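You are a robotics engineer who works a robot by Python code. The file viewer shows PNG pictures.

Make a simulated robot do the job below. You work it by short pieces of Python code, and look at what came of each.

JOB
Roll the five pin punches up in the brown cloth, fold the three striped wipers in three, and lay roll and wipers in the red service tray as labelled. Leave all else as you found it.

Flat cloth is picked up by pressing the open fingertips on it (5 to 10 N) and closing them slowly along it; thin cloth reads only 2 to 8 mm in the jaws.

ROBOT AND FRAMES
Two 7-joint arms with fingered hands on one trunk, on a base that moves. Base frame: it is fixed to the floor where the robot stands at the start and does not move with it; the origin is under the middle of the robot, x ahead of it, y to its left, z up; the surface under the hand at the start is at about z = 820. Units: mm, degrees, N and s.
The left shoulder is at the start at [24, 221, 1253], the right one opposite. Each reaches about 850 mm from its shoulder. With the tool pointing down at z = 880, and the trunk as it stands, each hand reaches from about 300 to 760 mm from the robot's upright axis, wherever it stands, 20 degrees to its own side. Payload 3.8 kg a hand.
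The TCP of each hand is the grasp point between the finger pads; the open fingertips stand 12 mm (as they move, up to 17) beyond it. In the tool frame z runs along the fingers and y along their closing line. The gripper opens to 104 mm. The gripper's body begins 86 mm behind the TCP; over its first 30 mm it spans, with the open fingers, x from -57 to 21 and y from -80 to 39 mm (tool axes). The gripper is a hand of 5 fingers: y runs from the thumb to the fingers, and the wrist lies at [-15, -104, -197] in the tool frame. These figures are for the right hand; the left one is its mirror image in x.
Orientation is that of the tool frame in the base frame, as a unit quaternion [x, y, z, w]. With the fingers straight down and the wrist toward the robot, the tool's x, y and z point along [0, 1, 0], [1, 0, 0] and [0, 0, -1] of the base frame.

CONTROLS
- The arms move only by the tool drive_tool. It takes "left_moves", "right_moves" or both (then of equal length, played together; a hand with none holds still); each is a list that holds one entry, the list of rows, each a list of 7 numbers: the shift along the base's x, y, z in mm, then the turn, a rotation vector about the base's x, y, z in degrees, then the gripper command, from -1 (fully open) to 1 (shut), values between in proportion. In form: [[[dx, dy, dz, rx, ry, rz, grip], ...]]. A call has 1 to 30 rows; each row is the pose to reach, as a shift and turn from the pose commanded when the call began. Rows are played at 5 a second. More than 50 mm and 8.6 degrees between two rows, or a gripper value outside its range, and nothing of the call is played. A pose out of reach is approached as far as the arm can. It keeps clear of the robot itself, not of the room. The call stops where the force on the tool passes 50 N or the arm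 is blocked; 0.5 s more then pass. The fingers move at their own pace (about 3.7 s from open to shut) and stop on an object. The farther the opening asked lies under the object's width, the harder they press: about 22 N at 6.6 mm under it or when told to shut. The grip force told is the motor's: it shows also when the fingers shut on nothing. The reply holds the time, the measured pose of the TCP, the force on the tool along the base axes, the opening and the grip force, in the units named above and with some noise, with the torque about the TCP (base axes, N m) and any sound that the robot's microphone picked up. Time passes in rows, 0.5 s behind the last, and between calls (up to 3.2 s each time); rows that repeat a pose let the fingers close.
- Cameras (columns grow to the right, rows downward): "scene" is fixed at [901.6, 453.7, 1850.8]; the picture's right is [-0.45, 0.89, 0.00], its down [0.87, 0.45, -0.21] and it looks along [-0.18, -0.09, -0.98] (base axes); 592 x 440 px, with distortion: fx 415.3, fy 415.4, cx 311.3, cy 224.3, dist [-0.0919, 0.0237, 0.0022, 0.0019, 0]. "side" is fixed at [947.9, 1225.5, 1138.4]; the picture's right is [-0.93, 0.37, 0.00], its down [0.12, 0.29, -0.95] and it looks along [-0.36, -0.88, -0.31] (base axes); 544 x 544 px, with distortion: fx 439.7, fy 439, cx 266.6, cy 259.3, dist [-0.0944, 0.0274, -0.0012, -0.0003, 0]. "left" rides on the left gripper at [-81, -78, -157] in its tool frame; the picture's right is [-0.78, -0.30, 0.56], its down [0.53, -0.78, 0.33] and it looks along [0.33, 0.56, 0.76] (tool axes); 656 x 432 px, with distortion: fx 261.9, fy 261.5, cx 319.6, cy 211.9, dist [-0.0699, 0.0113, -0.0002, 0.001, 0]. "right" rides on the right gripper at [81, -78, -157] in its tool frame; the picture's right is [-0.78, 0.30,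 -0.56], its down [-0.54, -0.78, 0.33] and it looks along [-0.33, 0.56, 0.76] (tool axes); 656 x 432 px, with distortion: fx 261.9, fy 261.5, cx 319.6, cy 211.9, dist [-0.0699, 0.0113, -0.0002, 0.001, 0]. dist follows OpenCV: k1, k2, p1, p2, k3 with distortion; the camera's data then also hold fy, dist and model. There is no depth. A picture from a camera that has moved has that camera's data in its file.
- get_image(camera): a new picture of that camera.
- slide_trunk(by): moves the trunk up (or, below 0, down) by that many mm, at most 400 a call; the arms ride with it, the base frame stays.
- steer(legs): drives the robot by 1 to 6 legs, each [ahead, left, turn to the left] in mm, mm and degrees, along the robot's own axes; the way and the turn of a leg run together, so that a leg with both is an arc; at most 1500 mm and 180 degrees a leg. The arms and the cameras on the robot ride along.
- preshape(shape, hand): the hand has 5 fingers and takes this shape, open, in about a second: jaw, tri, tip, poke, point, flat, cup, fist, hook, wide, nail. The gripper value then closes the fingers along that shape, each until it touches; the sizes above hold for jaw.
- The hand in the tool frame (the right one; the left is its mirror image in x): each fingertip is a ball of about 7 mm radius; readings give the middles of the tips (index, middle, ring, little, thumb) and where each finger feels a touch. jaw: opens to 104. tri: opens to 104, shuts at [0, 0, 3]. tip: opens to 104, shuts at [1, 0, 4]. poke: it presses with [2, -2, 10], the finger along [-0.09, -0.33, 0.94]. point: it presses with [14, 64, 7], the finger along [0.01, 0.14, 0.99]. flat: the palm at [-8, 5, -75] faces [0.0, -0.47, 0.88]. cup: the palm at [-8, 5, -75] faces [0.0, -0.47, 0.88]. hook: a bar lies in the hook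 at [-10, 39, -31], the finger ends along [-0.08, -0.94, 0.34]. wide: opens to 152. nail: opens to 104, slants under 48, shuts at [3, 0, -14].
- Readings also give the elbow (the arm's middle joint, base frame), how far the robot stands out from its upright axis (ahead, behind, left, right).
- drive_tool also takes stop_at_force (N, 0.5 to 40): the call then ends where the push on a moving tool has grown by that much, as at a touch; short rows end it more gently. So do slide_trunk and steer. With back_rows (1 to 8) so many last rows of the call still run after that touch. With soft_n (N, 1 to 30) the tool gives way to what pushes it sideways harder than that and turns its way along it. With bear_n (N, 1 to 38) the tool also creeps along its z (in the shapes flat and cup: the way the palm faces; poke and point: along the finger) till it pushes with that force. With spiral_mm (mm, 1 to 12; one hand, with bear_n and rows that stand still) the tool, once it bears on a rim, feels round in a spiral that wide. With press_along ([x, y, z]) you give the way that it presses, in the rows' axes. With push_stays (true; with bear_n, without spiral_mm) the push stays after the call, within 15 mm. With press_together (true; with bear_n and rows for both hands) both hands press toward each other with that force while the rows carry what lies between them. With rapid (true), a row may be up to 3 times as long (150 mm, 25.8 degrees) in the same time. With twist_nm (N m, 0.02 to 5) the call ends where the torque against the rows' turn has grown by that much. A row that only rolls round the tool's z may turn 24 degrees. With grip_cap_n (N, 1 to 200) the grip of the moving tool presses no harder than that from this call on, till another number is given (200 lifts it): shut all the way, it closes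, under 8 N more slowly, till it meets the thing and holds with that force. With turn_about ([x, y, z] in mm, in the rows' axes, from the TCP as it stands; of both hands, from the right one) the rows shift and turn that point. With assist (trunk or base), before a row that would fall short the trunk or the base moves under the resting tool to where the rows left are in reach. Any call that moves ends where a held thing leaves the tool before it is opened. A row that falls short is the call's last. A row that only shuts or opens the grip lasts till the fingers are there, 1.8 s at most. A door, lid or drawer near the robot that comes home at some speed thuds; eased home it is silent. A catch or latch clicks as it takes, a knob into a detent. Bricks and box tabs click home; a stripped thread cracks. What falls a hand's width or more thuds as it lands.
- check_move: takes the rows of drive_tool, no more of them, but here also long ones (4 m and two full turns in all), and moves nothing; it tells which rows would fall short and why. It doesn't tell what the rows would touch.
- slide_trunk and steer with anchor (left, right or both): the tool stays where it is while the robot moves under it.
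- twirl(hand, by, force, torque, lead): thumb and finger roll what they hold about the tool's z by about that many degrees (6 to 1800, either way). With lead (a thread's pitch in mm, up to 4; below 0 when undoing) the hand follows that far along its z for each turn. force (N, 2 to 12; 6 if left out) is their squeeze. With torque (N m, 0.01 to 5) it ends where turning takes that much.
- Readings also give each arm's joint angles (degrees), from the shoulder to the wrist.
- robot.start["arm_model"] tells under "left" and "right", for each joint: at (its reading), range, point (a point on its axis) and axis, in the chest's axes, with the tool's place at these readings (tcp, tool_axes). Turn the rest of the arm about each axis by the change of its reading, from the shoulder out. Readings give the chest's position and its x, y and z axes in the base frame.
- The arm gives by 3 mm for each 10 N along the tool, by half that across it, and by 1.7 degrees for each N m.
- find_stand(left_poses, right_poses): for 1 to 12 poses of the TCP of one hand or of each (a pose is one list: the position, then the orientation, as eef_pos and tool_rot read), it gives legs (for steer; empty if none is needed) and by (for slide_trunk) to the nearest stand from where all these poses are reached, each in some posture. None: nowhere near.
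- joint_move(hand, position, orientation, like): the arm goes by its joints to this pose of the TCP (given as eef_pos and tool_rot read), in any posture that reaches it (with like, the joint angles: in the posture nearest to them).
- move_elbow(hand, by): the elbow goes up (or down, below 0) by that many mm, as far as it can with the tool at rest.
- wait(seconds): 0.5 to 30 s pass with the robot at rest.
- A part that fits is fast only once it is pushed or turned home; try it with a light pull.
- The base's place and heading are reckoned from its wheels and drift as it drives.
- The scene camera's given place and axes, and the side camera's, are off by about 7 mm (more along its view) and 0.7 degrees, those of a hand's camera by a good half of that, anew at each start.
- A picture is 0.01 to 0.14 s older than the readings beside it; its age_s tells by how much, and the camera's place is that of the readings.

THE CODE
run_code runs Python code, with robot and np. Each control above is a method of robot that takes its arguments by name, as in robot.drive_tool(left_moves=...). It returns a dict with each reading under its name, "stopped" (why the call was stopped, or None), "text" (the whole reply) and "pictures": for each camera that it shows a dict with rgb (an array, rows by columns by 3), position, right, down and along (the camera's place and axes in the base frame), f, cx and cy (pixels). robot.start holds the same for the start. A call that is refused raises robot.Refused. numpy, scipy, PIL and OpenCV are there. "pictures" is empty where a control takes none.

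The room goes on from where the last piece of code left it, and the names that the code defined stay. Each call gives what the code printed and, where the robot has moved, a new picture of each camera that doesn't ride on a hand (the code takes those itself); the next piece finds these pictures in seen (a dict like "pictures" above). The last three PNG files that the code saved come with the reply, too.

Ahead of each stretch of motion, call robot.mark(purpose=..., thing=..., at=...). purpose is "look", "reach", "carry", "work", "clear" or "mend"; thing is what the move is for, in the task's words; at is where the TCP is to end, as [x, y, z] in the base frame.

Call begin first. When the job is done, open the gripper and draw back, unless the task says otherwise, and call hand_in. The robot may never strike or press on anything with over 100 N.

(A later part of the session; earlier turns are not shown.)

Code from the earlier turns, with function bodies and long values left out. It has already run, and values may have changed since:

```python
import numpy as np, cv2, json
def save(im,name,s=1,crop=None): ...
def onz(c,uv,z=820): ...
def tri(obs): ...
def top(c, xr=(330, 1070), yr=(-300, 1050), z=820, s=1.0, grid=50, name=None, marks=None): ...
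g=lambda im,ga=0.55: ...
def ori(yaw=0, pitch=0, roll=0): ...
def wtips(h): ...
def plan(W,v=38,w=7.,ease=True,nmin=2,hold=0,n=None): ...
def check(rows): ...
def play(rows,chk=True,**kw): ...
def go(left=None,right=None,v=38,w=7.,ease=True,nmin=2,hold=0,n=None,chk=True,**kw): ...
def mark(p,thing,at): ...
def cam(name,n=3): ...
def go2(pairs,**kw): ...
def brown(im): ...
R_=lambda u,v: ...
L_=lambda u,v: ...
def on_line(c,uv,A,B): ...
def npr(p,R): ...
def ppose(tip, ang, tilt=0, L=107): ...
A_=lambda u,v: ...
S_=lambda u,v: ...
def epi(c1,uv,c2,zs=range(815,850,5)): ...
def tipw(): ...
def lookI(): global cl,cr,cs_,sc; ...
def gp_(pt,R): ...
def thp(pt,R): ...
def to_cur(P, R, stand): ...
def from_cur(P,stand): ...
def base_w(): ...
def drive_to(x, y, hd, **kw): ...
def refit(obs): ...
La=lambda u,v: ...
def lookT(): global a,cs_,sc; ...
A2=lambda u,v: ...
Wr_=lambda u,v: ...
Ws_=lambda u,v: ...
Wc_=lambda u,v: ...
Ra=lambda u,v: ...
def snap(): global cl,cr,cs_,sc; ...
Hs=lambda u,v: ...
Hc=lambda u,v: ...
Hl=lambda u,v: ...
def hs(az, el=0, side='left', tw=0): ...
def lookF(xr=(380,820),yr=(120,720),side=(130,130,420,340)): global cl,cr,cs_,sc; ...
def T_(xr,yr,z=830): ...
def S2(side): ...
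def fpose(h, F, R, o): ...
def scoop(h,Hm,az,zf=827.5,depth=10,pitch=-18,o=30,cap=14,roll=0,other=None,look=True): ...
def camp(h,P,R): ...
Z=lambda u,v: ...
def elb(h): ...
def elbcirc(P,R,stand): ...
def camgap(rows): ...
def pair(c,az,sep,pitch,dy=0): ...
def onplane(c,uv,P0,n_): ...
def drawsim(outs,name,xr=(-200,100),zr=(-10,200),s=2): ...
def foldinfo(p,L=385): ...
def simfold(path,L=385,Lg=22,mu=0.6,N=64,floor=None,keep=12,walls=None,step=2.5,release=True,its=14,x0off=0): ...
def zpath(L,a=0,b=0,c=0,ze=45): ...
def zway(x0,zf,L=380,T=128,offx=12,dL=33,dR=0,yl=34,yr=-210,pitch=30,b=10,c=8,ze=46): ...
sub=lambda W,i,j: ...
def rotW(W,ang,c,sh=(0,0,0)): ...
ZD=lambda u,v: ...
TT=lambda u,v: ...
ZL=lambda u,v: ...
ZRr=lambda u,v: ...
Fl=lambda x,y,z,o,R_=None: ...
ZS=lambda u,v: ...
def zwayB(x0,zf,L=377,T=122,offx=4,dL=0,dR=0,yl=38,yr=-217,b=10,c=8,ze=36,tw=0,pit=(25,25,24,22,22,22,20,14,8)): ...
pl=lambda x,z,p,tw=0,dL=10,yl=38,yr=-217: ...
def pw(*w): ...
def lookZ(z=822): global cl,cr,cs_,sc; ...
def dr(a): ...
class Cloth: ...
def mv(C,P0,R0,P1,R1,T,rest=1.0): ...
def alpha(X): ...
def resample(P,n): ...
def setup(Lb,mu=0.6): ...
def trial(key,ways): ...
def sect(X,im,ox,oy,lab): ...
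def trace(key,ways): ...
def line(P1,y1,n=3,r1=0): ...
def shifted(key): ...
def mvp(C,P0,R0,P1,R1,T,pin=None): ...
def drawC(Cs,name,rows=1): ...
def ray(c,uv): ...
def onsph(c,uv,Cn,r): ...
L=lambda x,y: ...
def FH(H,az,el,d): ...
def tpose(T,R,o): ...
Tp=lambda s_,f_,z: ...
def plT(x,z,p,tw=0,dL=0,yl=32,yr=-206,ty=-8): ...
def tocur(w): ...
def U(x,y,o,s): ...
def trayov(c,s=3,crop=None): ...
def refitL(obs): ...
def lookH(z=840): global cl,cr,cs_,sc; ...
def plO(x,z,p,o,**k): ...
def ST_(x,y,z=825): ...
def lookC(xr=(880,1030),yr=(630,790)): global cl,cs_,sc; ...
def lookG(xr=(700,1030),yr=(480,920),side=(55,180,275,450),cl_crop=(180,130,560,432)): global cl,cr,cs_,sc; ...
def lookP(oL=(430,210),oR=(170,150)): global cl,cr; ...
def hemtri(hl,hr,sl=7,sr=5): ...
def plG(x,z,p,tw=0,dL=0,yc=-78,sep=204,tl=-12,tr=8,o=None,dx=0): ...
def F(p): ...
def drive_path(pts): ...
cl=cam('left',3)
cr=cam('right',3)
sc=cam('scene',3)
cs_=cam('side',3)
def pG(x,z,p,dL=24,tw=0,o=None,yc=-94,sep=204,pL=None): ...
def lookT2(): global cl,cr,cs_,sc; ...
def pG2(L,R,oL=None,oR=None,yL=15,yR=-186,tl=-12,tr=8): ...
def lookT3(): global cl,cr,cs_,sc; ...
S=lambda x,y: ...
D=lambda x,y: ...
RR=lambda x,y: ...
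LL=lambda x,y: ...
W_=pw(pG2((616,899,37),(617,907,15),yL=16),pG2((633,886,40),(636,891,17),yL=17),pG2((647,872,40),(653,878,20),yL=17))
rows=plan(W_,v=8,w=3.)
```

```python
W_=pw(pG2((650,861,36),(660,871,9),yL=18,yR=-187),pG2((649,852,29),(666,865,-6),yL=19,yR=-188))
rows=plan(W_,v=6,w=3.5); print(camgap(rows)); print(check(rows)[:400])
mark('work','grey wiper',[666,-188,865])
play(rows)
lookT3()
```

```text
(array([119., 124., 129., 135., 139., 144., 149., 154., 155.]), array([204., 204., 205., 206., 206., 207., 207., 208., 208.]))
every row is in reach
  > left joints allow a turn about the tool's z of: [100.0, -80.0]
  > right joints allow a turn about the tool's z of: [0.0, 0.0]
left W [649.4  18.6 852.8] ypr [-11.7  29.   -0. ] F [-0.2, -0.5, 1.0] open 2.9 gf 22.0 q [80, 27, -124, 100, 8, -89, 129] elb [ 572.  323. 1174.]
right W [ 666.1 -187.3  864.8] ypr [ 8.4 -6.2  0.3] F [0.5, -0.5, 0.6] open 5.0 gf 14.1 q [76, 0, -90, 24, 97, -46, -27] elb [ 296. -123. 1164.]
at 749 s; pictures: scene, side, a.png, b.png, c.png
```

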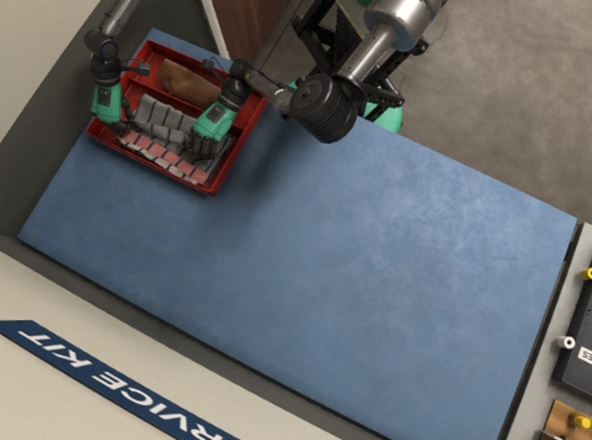

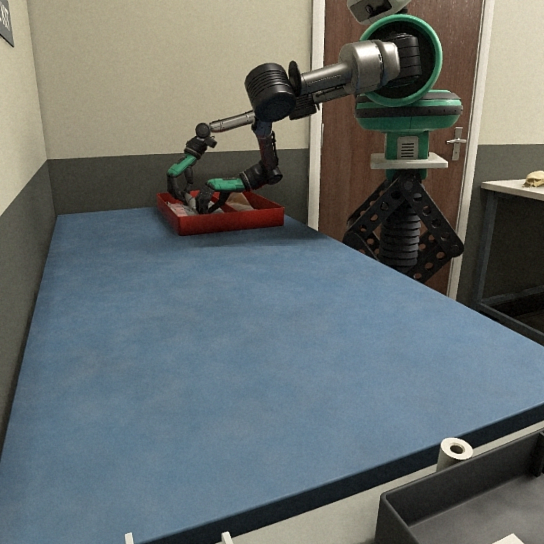

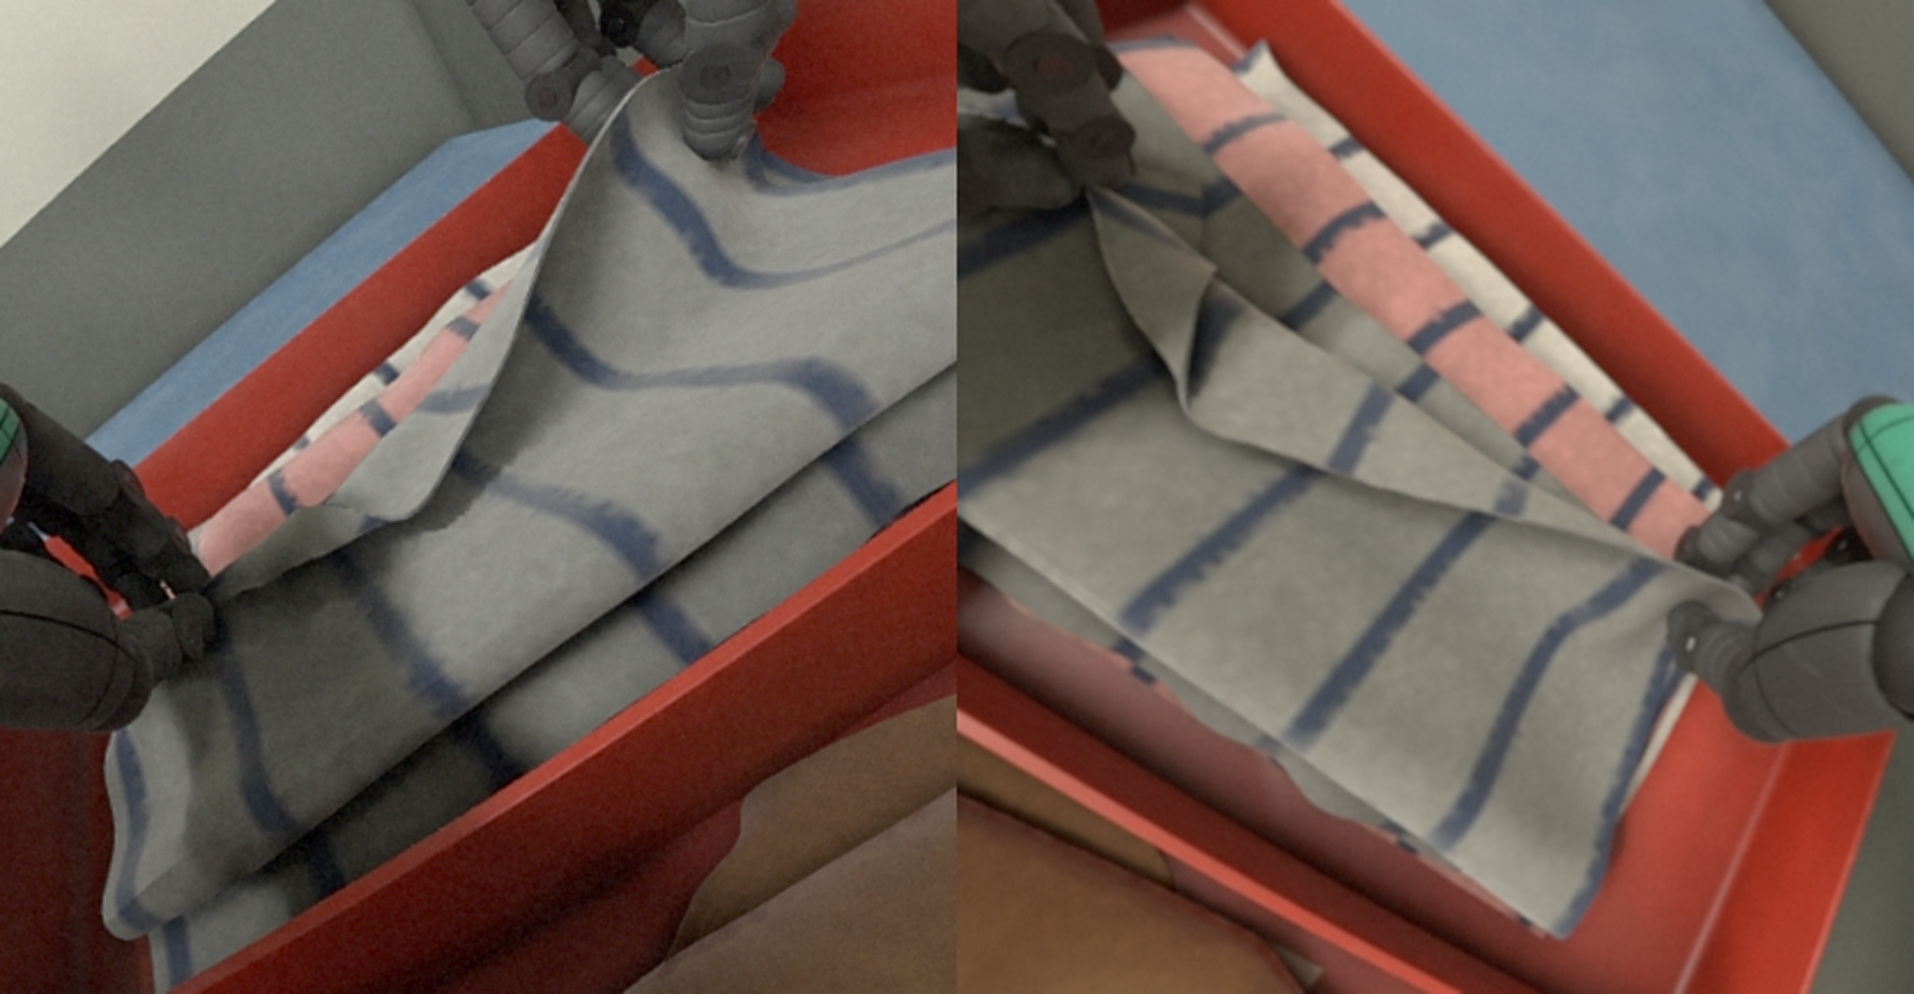

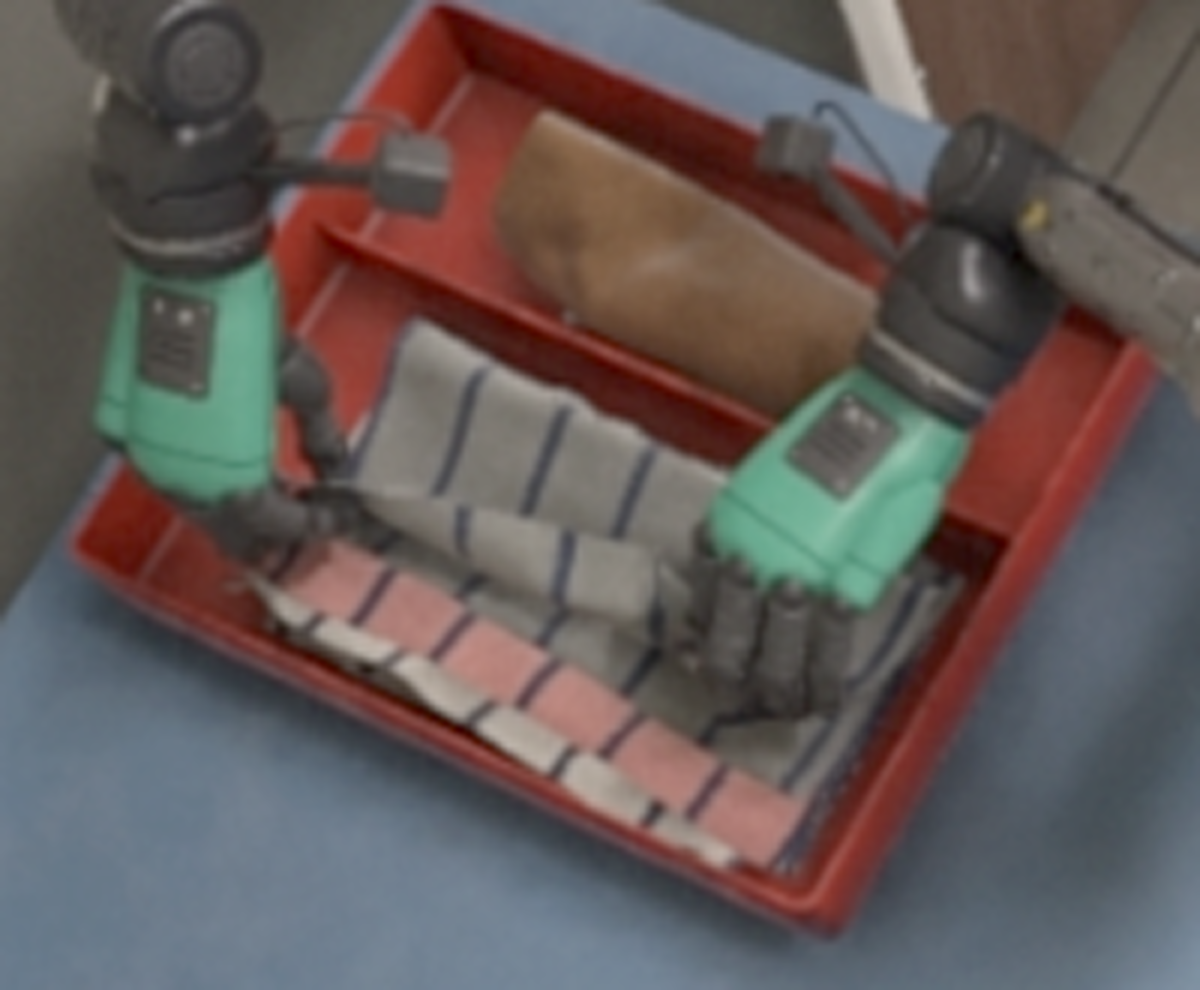

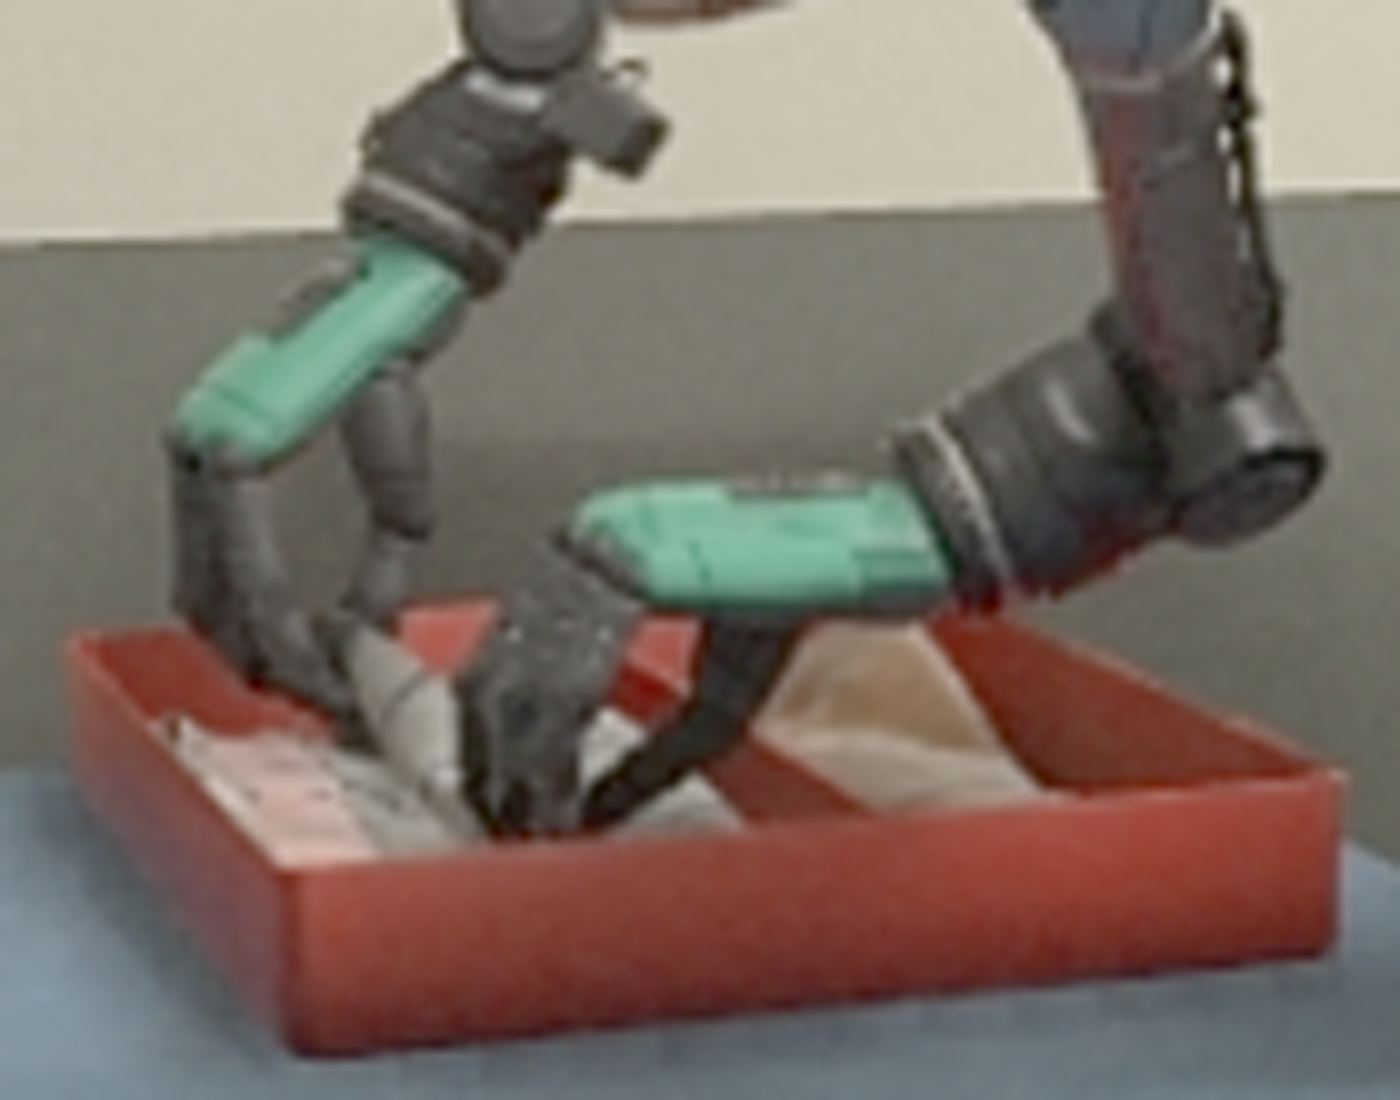

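```python
mark('clear','grey wiper',[662,26,895])
go(left=[([656,18,856],ori(-12,29),18)],n=3,hold=1)
go(left=[([660,22,874],ori(-12,25),18),([662,28,897],ori(-12,16),14)],v=12,w=4)
lookT3()
top(dict(sc,rgb=g(sc['rgb'],.65)),xr=(540,760),yr=(-260,110),z=845,s=4,grid=20,name='c.png')
```

```text
> left joints allow a turn about the tool's z of: [100.0, -90.0]
left W [655.8  18.  855.7] ypr [-11.7  29.   -0.1] F [-0.2, -0.8, 0.6] open 19.8 gf 0.1 q [81, 27, -124, 100, 8, -88, 129] elb [ 573.  326. 1176.]
  > left joints allow a turn about the tool's z of: [80.0, -90.0]
left W [662.   28.3 897.1] ypr [-12.4  16.2   0. ] F [0.0, -0.3, 0.1] open 15.1 gf 0.0 q [89, 36, -119, 108, 23, -80, 117] elb [ 585.  366. 1218.]
at 752 s; pictures: scene, side, a.png, b.png, c.png
```

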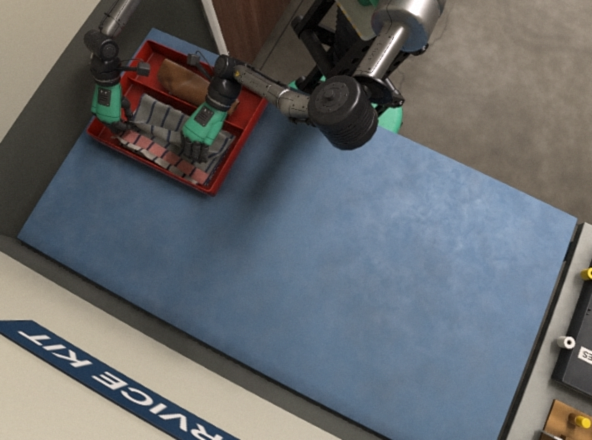

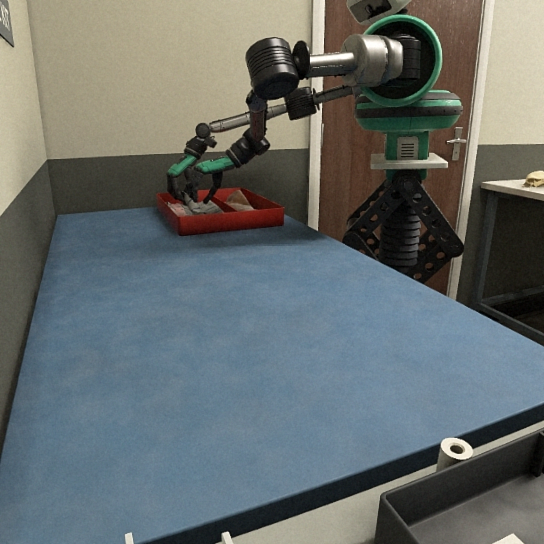

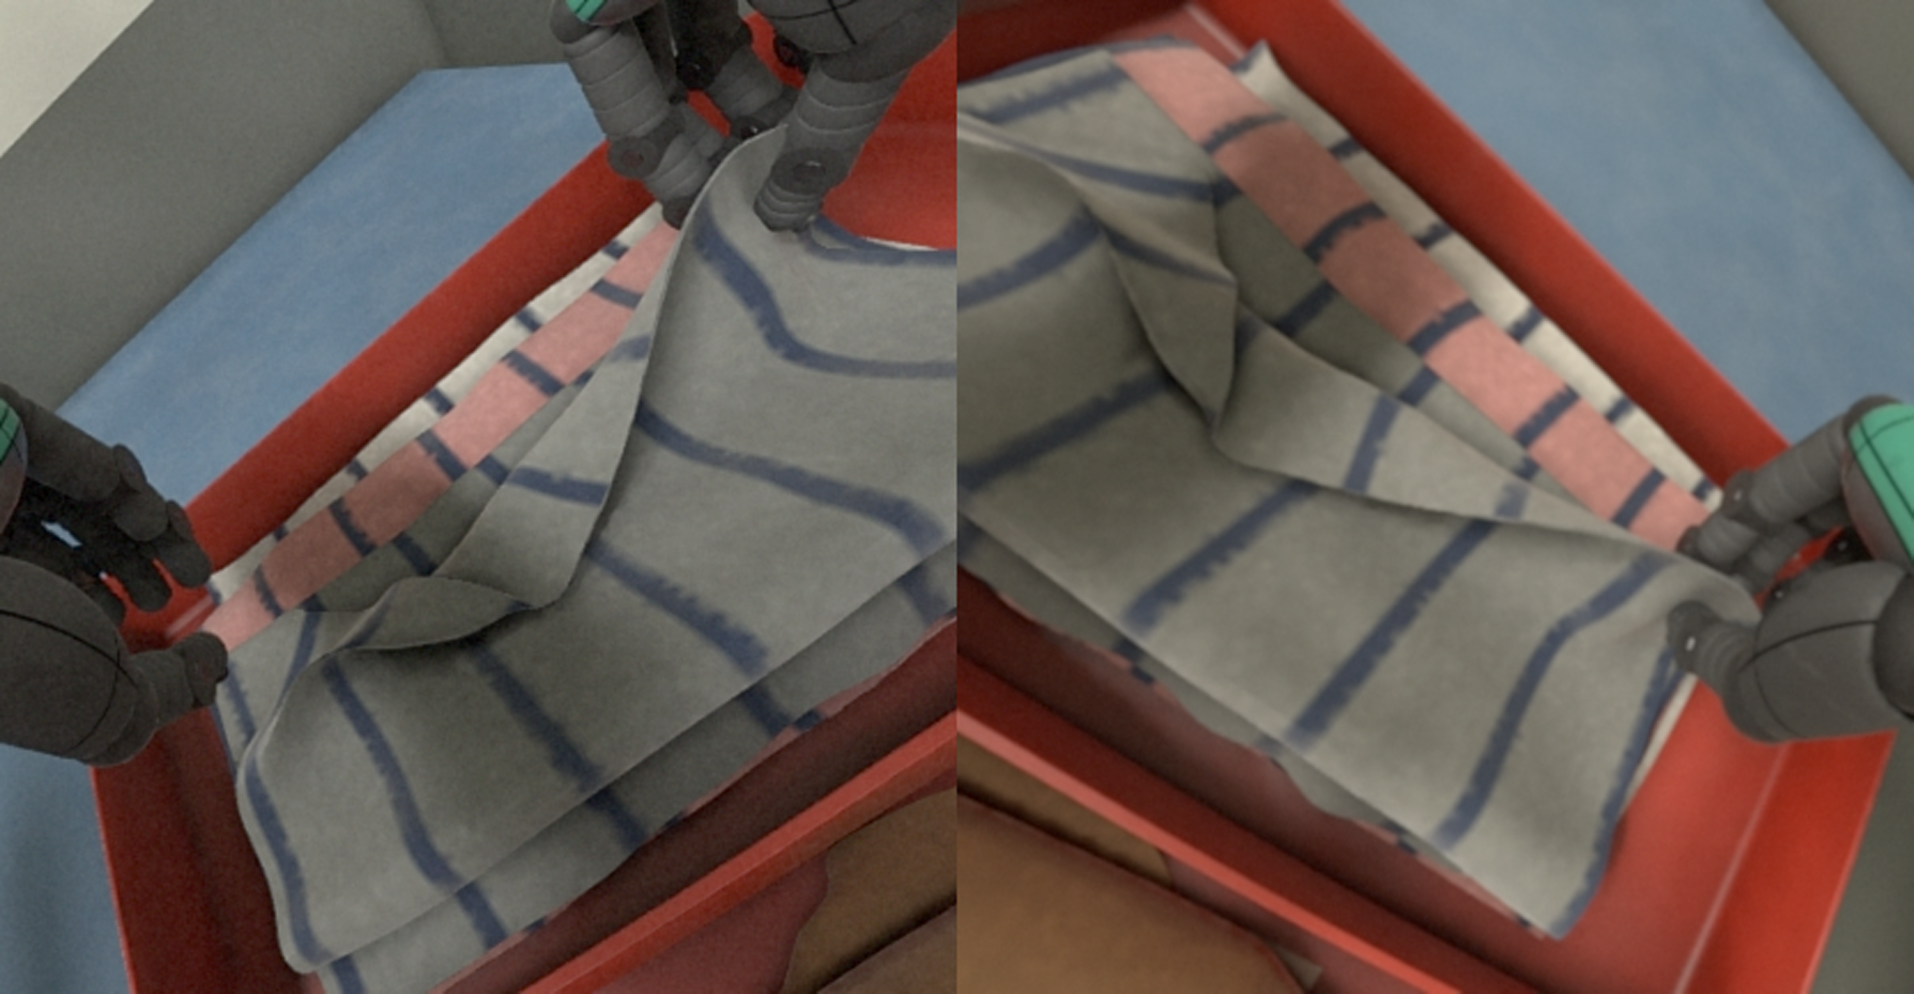

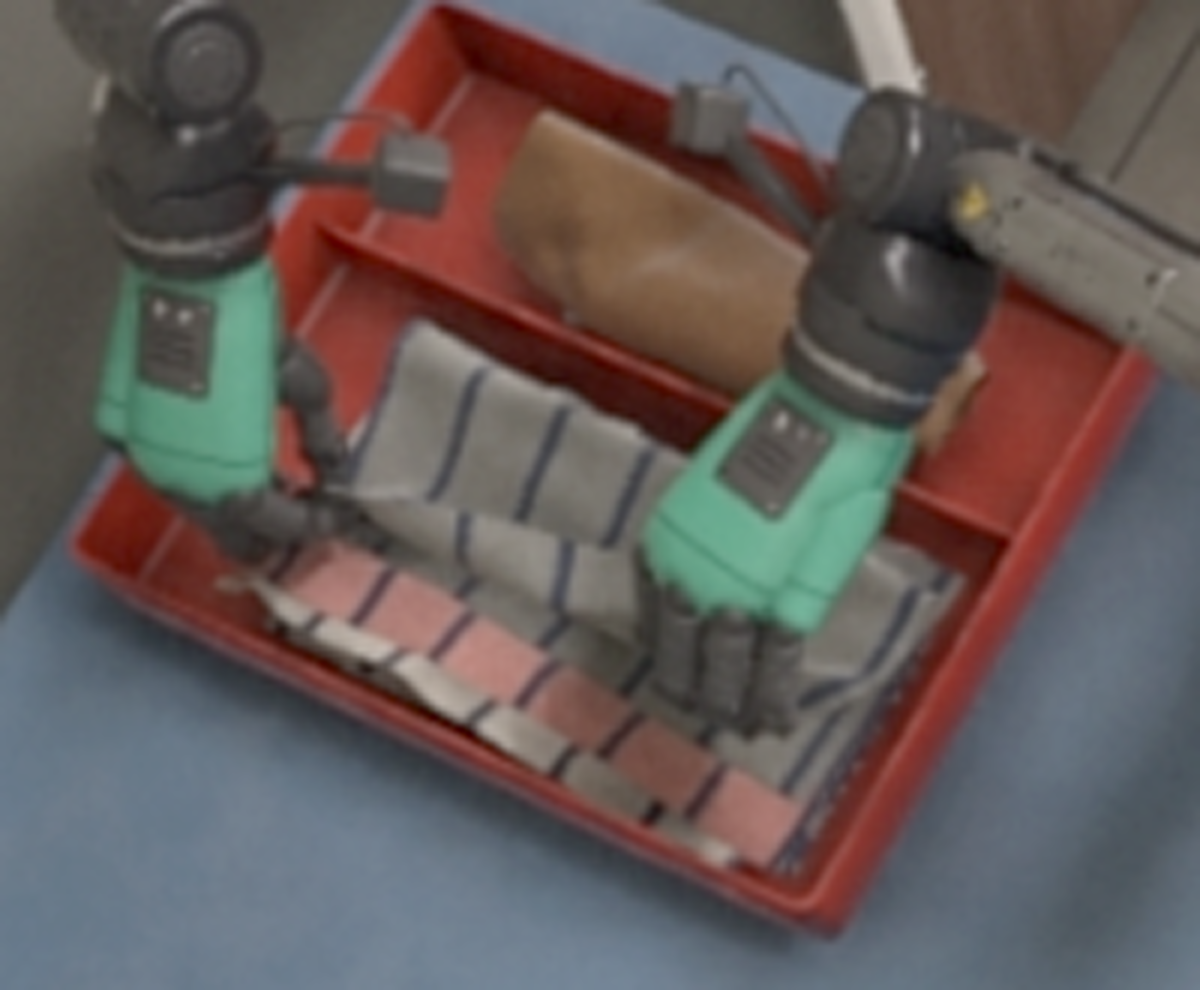

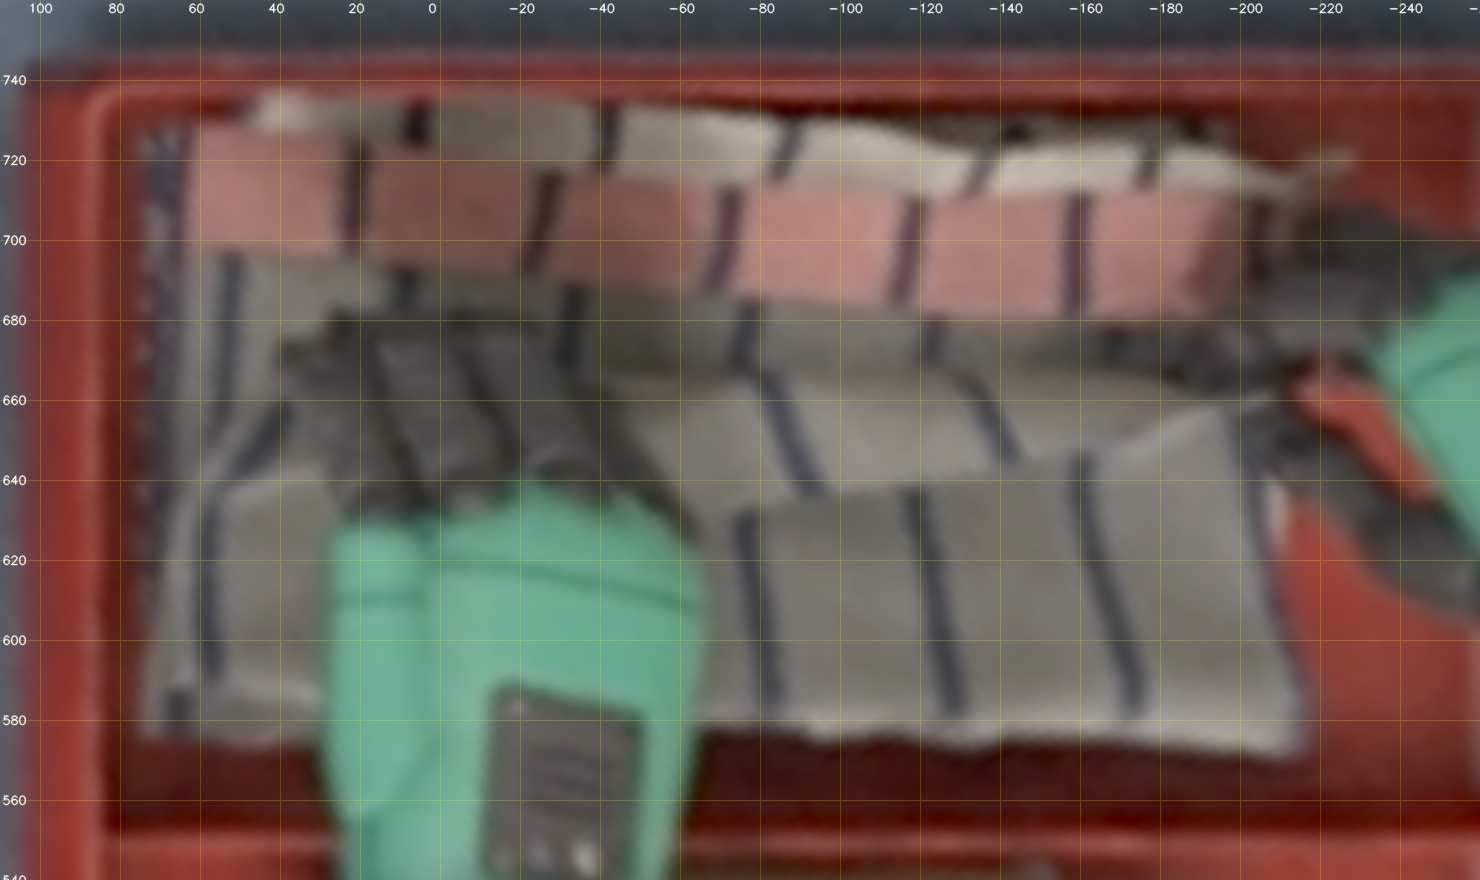

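```python
for nm,l_,r_ in [('tip',(305,612),(1215,185)),('s0 end',(313,615),(1213,195)),('s1 hem',(398,585),(1235,283)),('ridge s1',(335,660),(1092,218)),('s2 hem',(528,607),(1210,420)),('s3 hem',(603,492),(1355,488)),('s3 fold',(515,470),(1388,402)),('s2 fold1',(395,535),(1335,288)),('s3 fold1',(487,460),(1428,372)),('s4 hem',(648,347),(1508,518)),('s2 fold2',(590,790),(965,480)),('s3 fold2',(755,665),(1125,625))]:
    print(nm,tri([LL(*l_),RR(*r_)]))
cl=cam('left',4); cr=cam('right',4)
save(g(cl['rgb'],.6),'a.png',7,crop=(310,190,520,400)); save(g(cr['rgb'],.6),'b.png',7,crop=(0,10,210,230))
print(wtips('left'))
```

```text
tip (array([689.7,  11.7, 824.9]), [array([-0.3, -0.1]), array([-0. ,  0.4])])
s0 end (array([687. ,   9.9, 823.8]), [array([-0.4, -0.2]), array([-0. ,  0.6])])
s1 hem (array([663.4, -23.8, 838.1]), [array([-1.5, -0.5]), array([-0.2,  1.9])])
ridge s1 (array([650.7,   8.4, 843.9]), [array([-0.1, -0. ]), array([-0. ,  0.1])])
s2 hem (array([628.9, -49.1, 836.6]), [array([-2.6, -0.7]), array([-0.3,  2.7])])
s3 hem (array([637.7, -89.4, 844.2]), [array([-1.5, -0.2]), array([-0.1,  1.4])])
s3 fold (array([662.8, -78.9, 846.5]), [array([-1.2, -0.2]), array([-0.1,  1.2])])
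s2 fold1 (array([689.3, -36.4, 826.6]), [array([-0.2, -0.1]), array([-0. ,  0.2])])
s3 fold1 (array([682.6, -78.8, 836. ]), [array([-1.9, -0.4]), array([-0.3,  2.1])])
s4 hem (array([ 652.1, -126.4,  865. ]), [array([-1.6, -0. ]), array([-0.1,  1.4])])
s2 fold2 (array([582.5, -25.3, 835. ]), [array([-6.4, -2.5]), array([-1.3,  6.2])])
s3 fold2 (array([579. , -74.5, 844.2]), [array([-3.3, -0.6]), array([-0.4,  2.6])])
[[675.2  19.2 897.4]
 [678.9  36.8 897.1]
 [681.6  52.9 900.7]
 [683.8  66.5 912.9]
 [649.1  31.9 890.1]]
at 752 s; pictures: a.png, b.png
```

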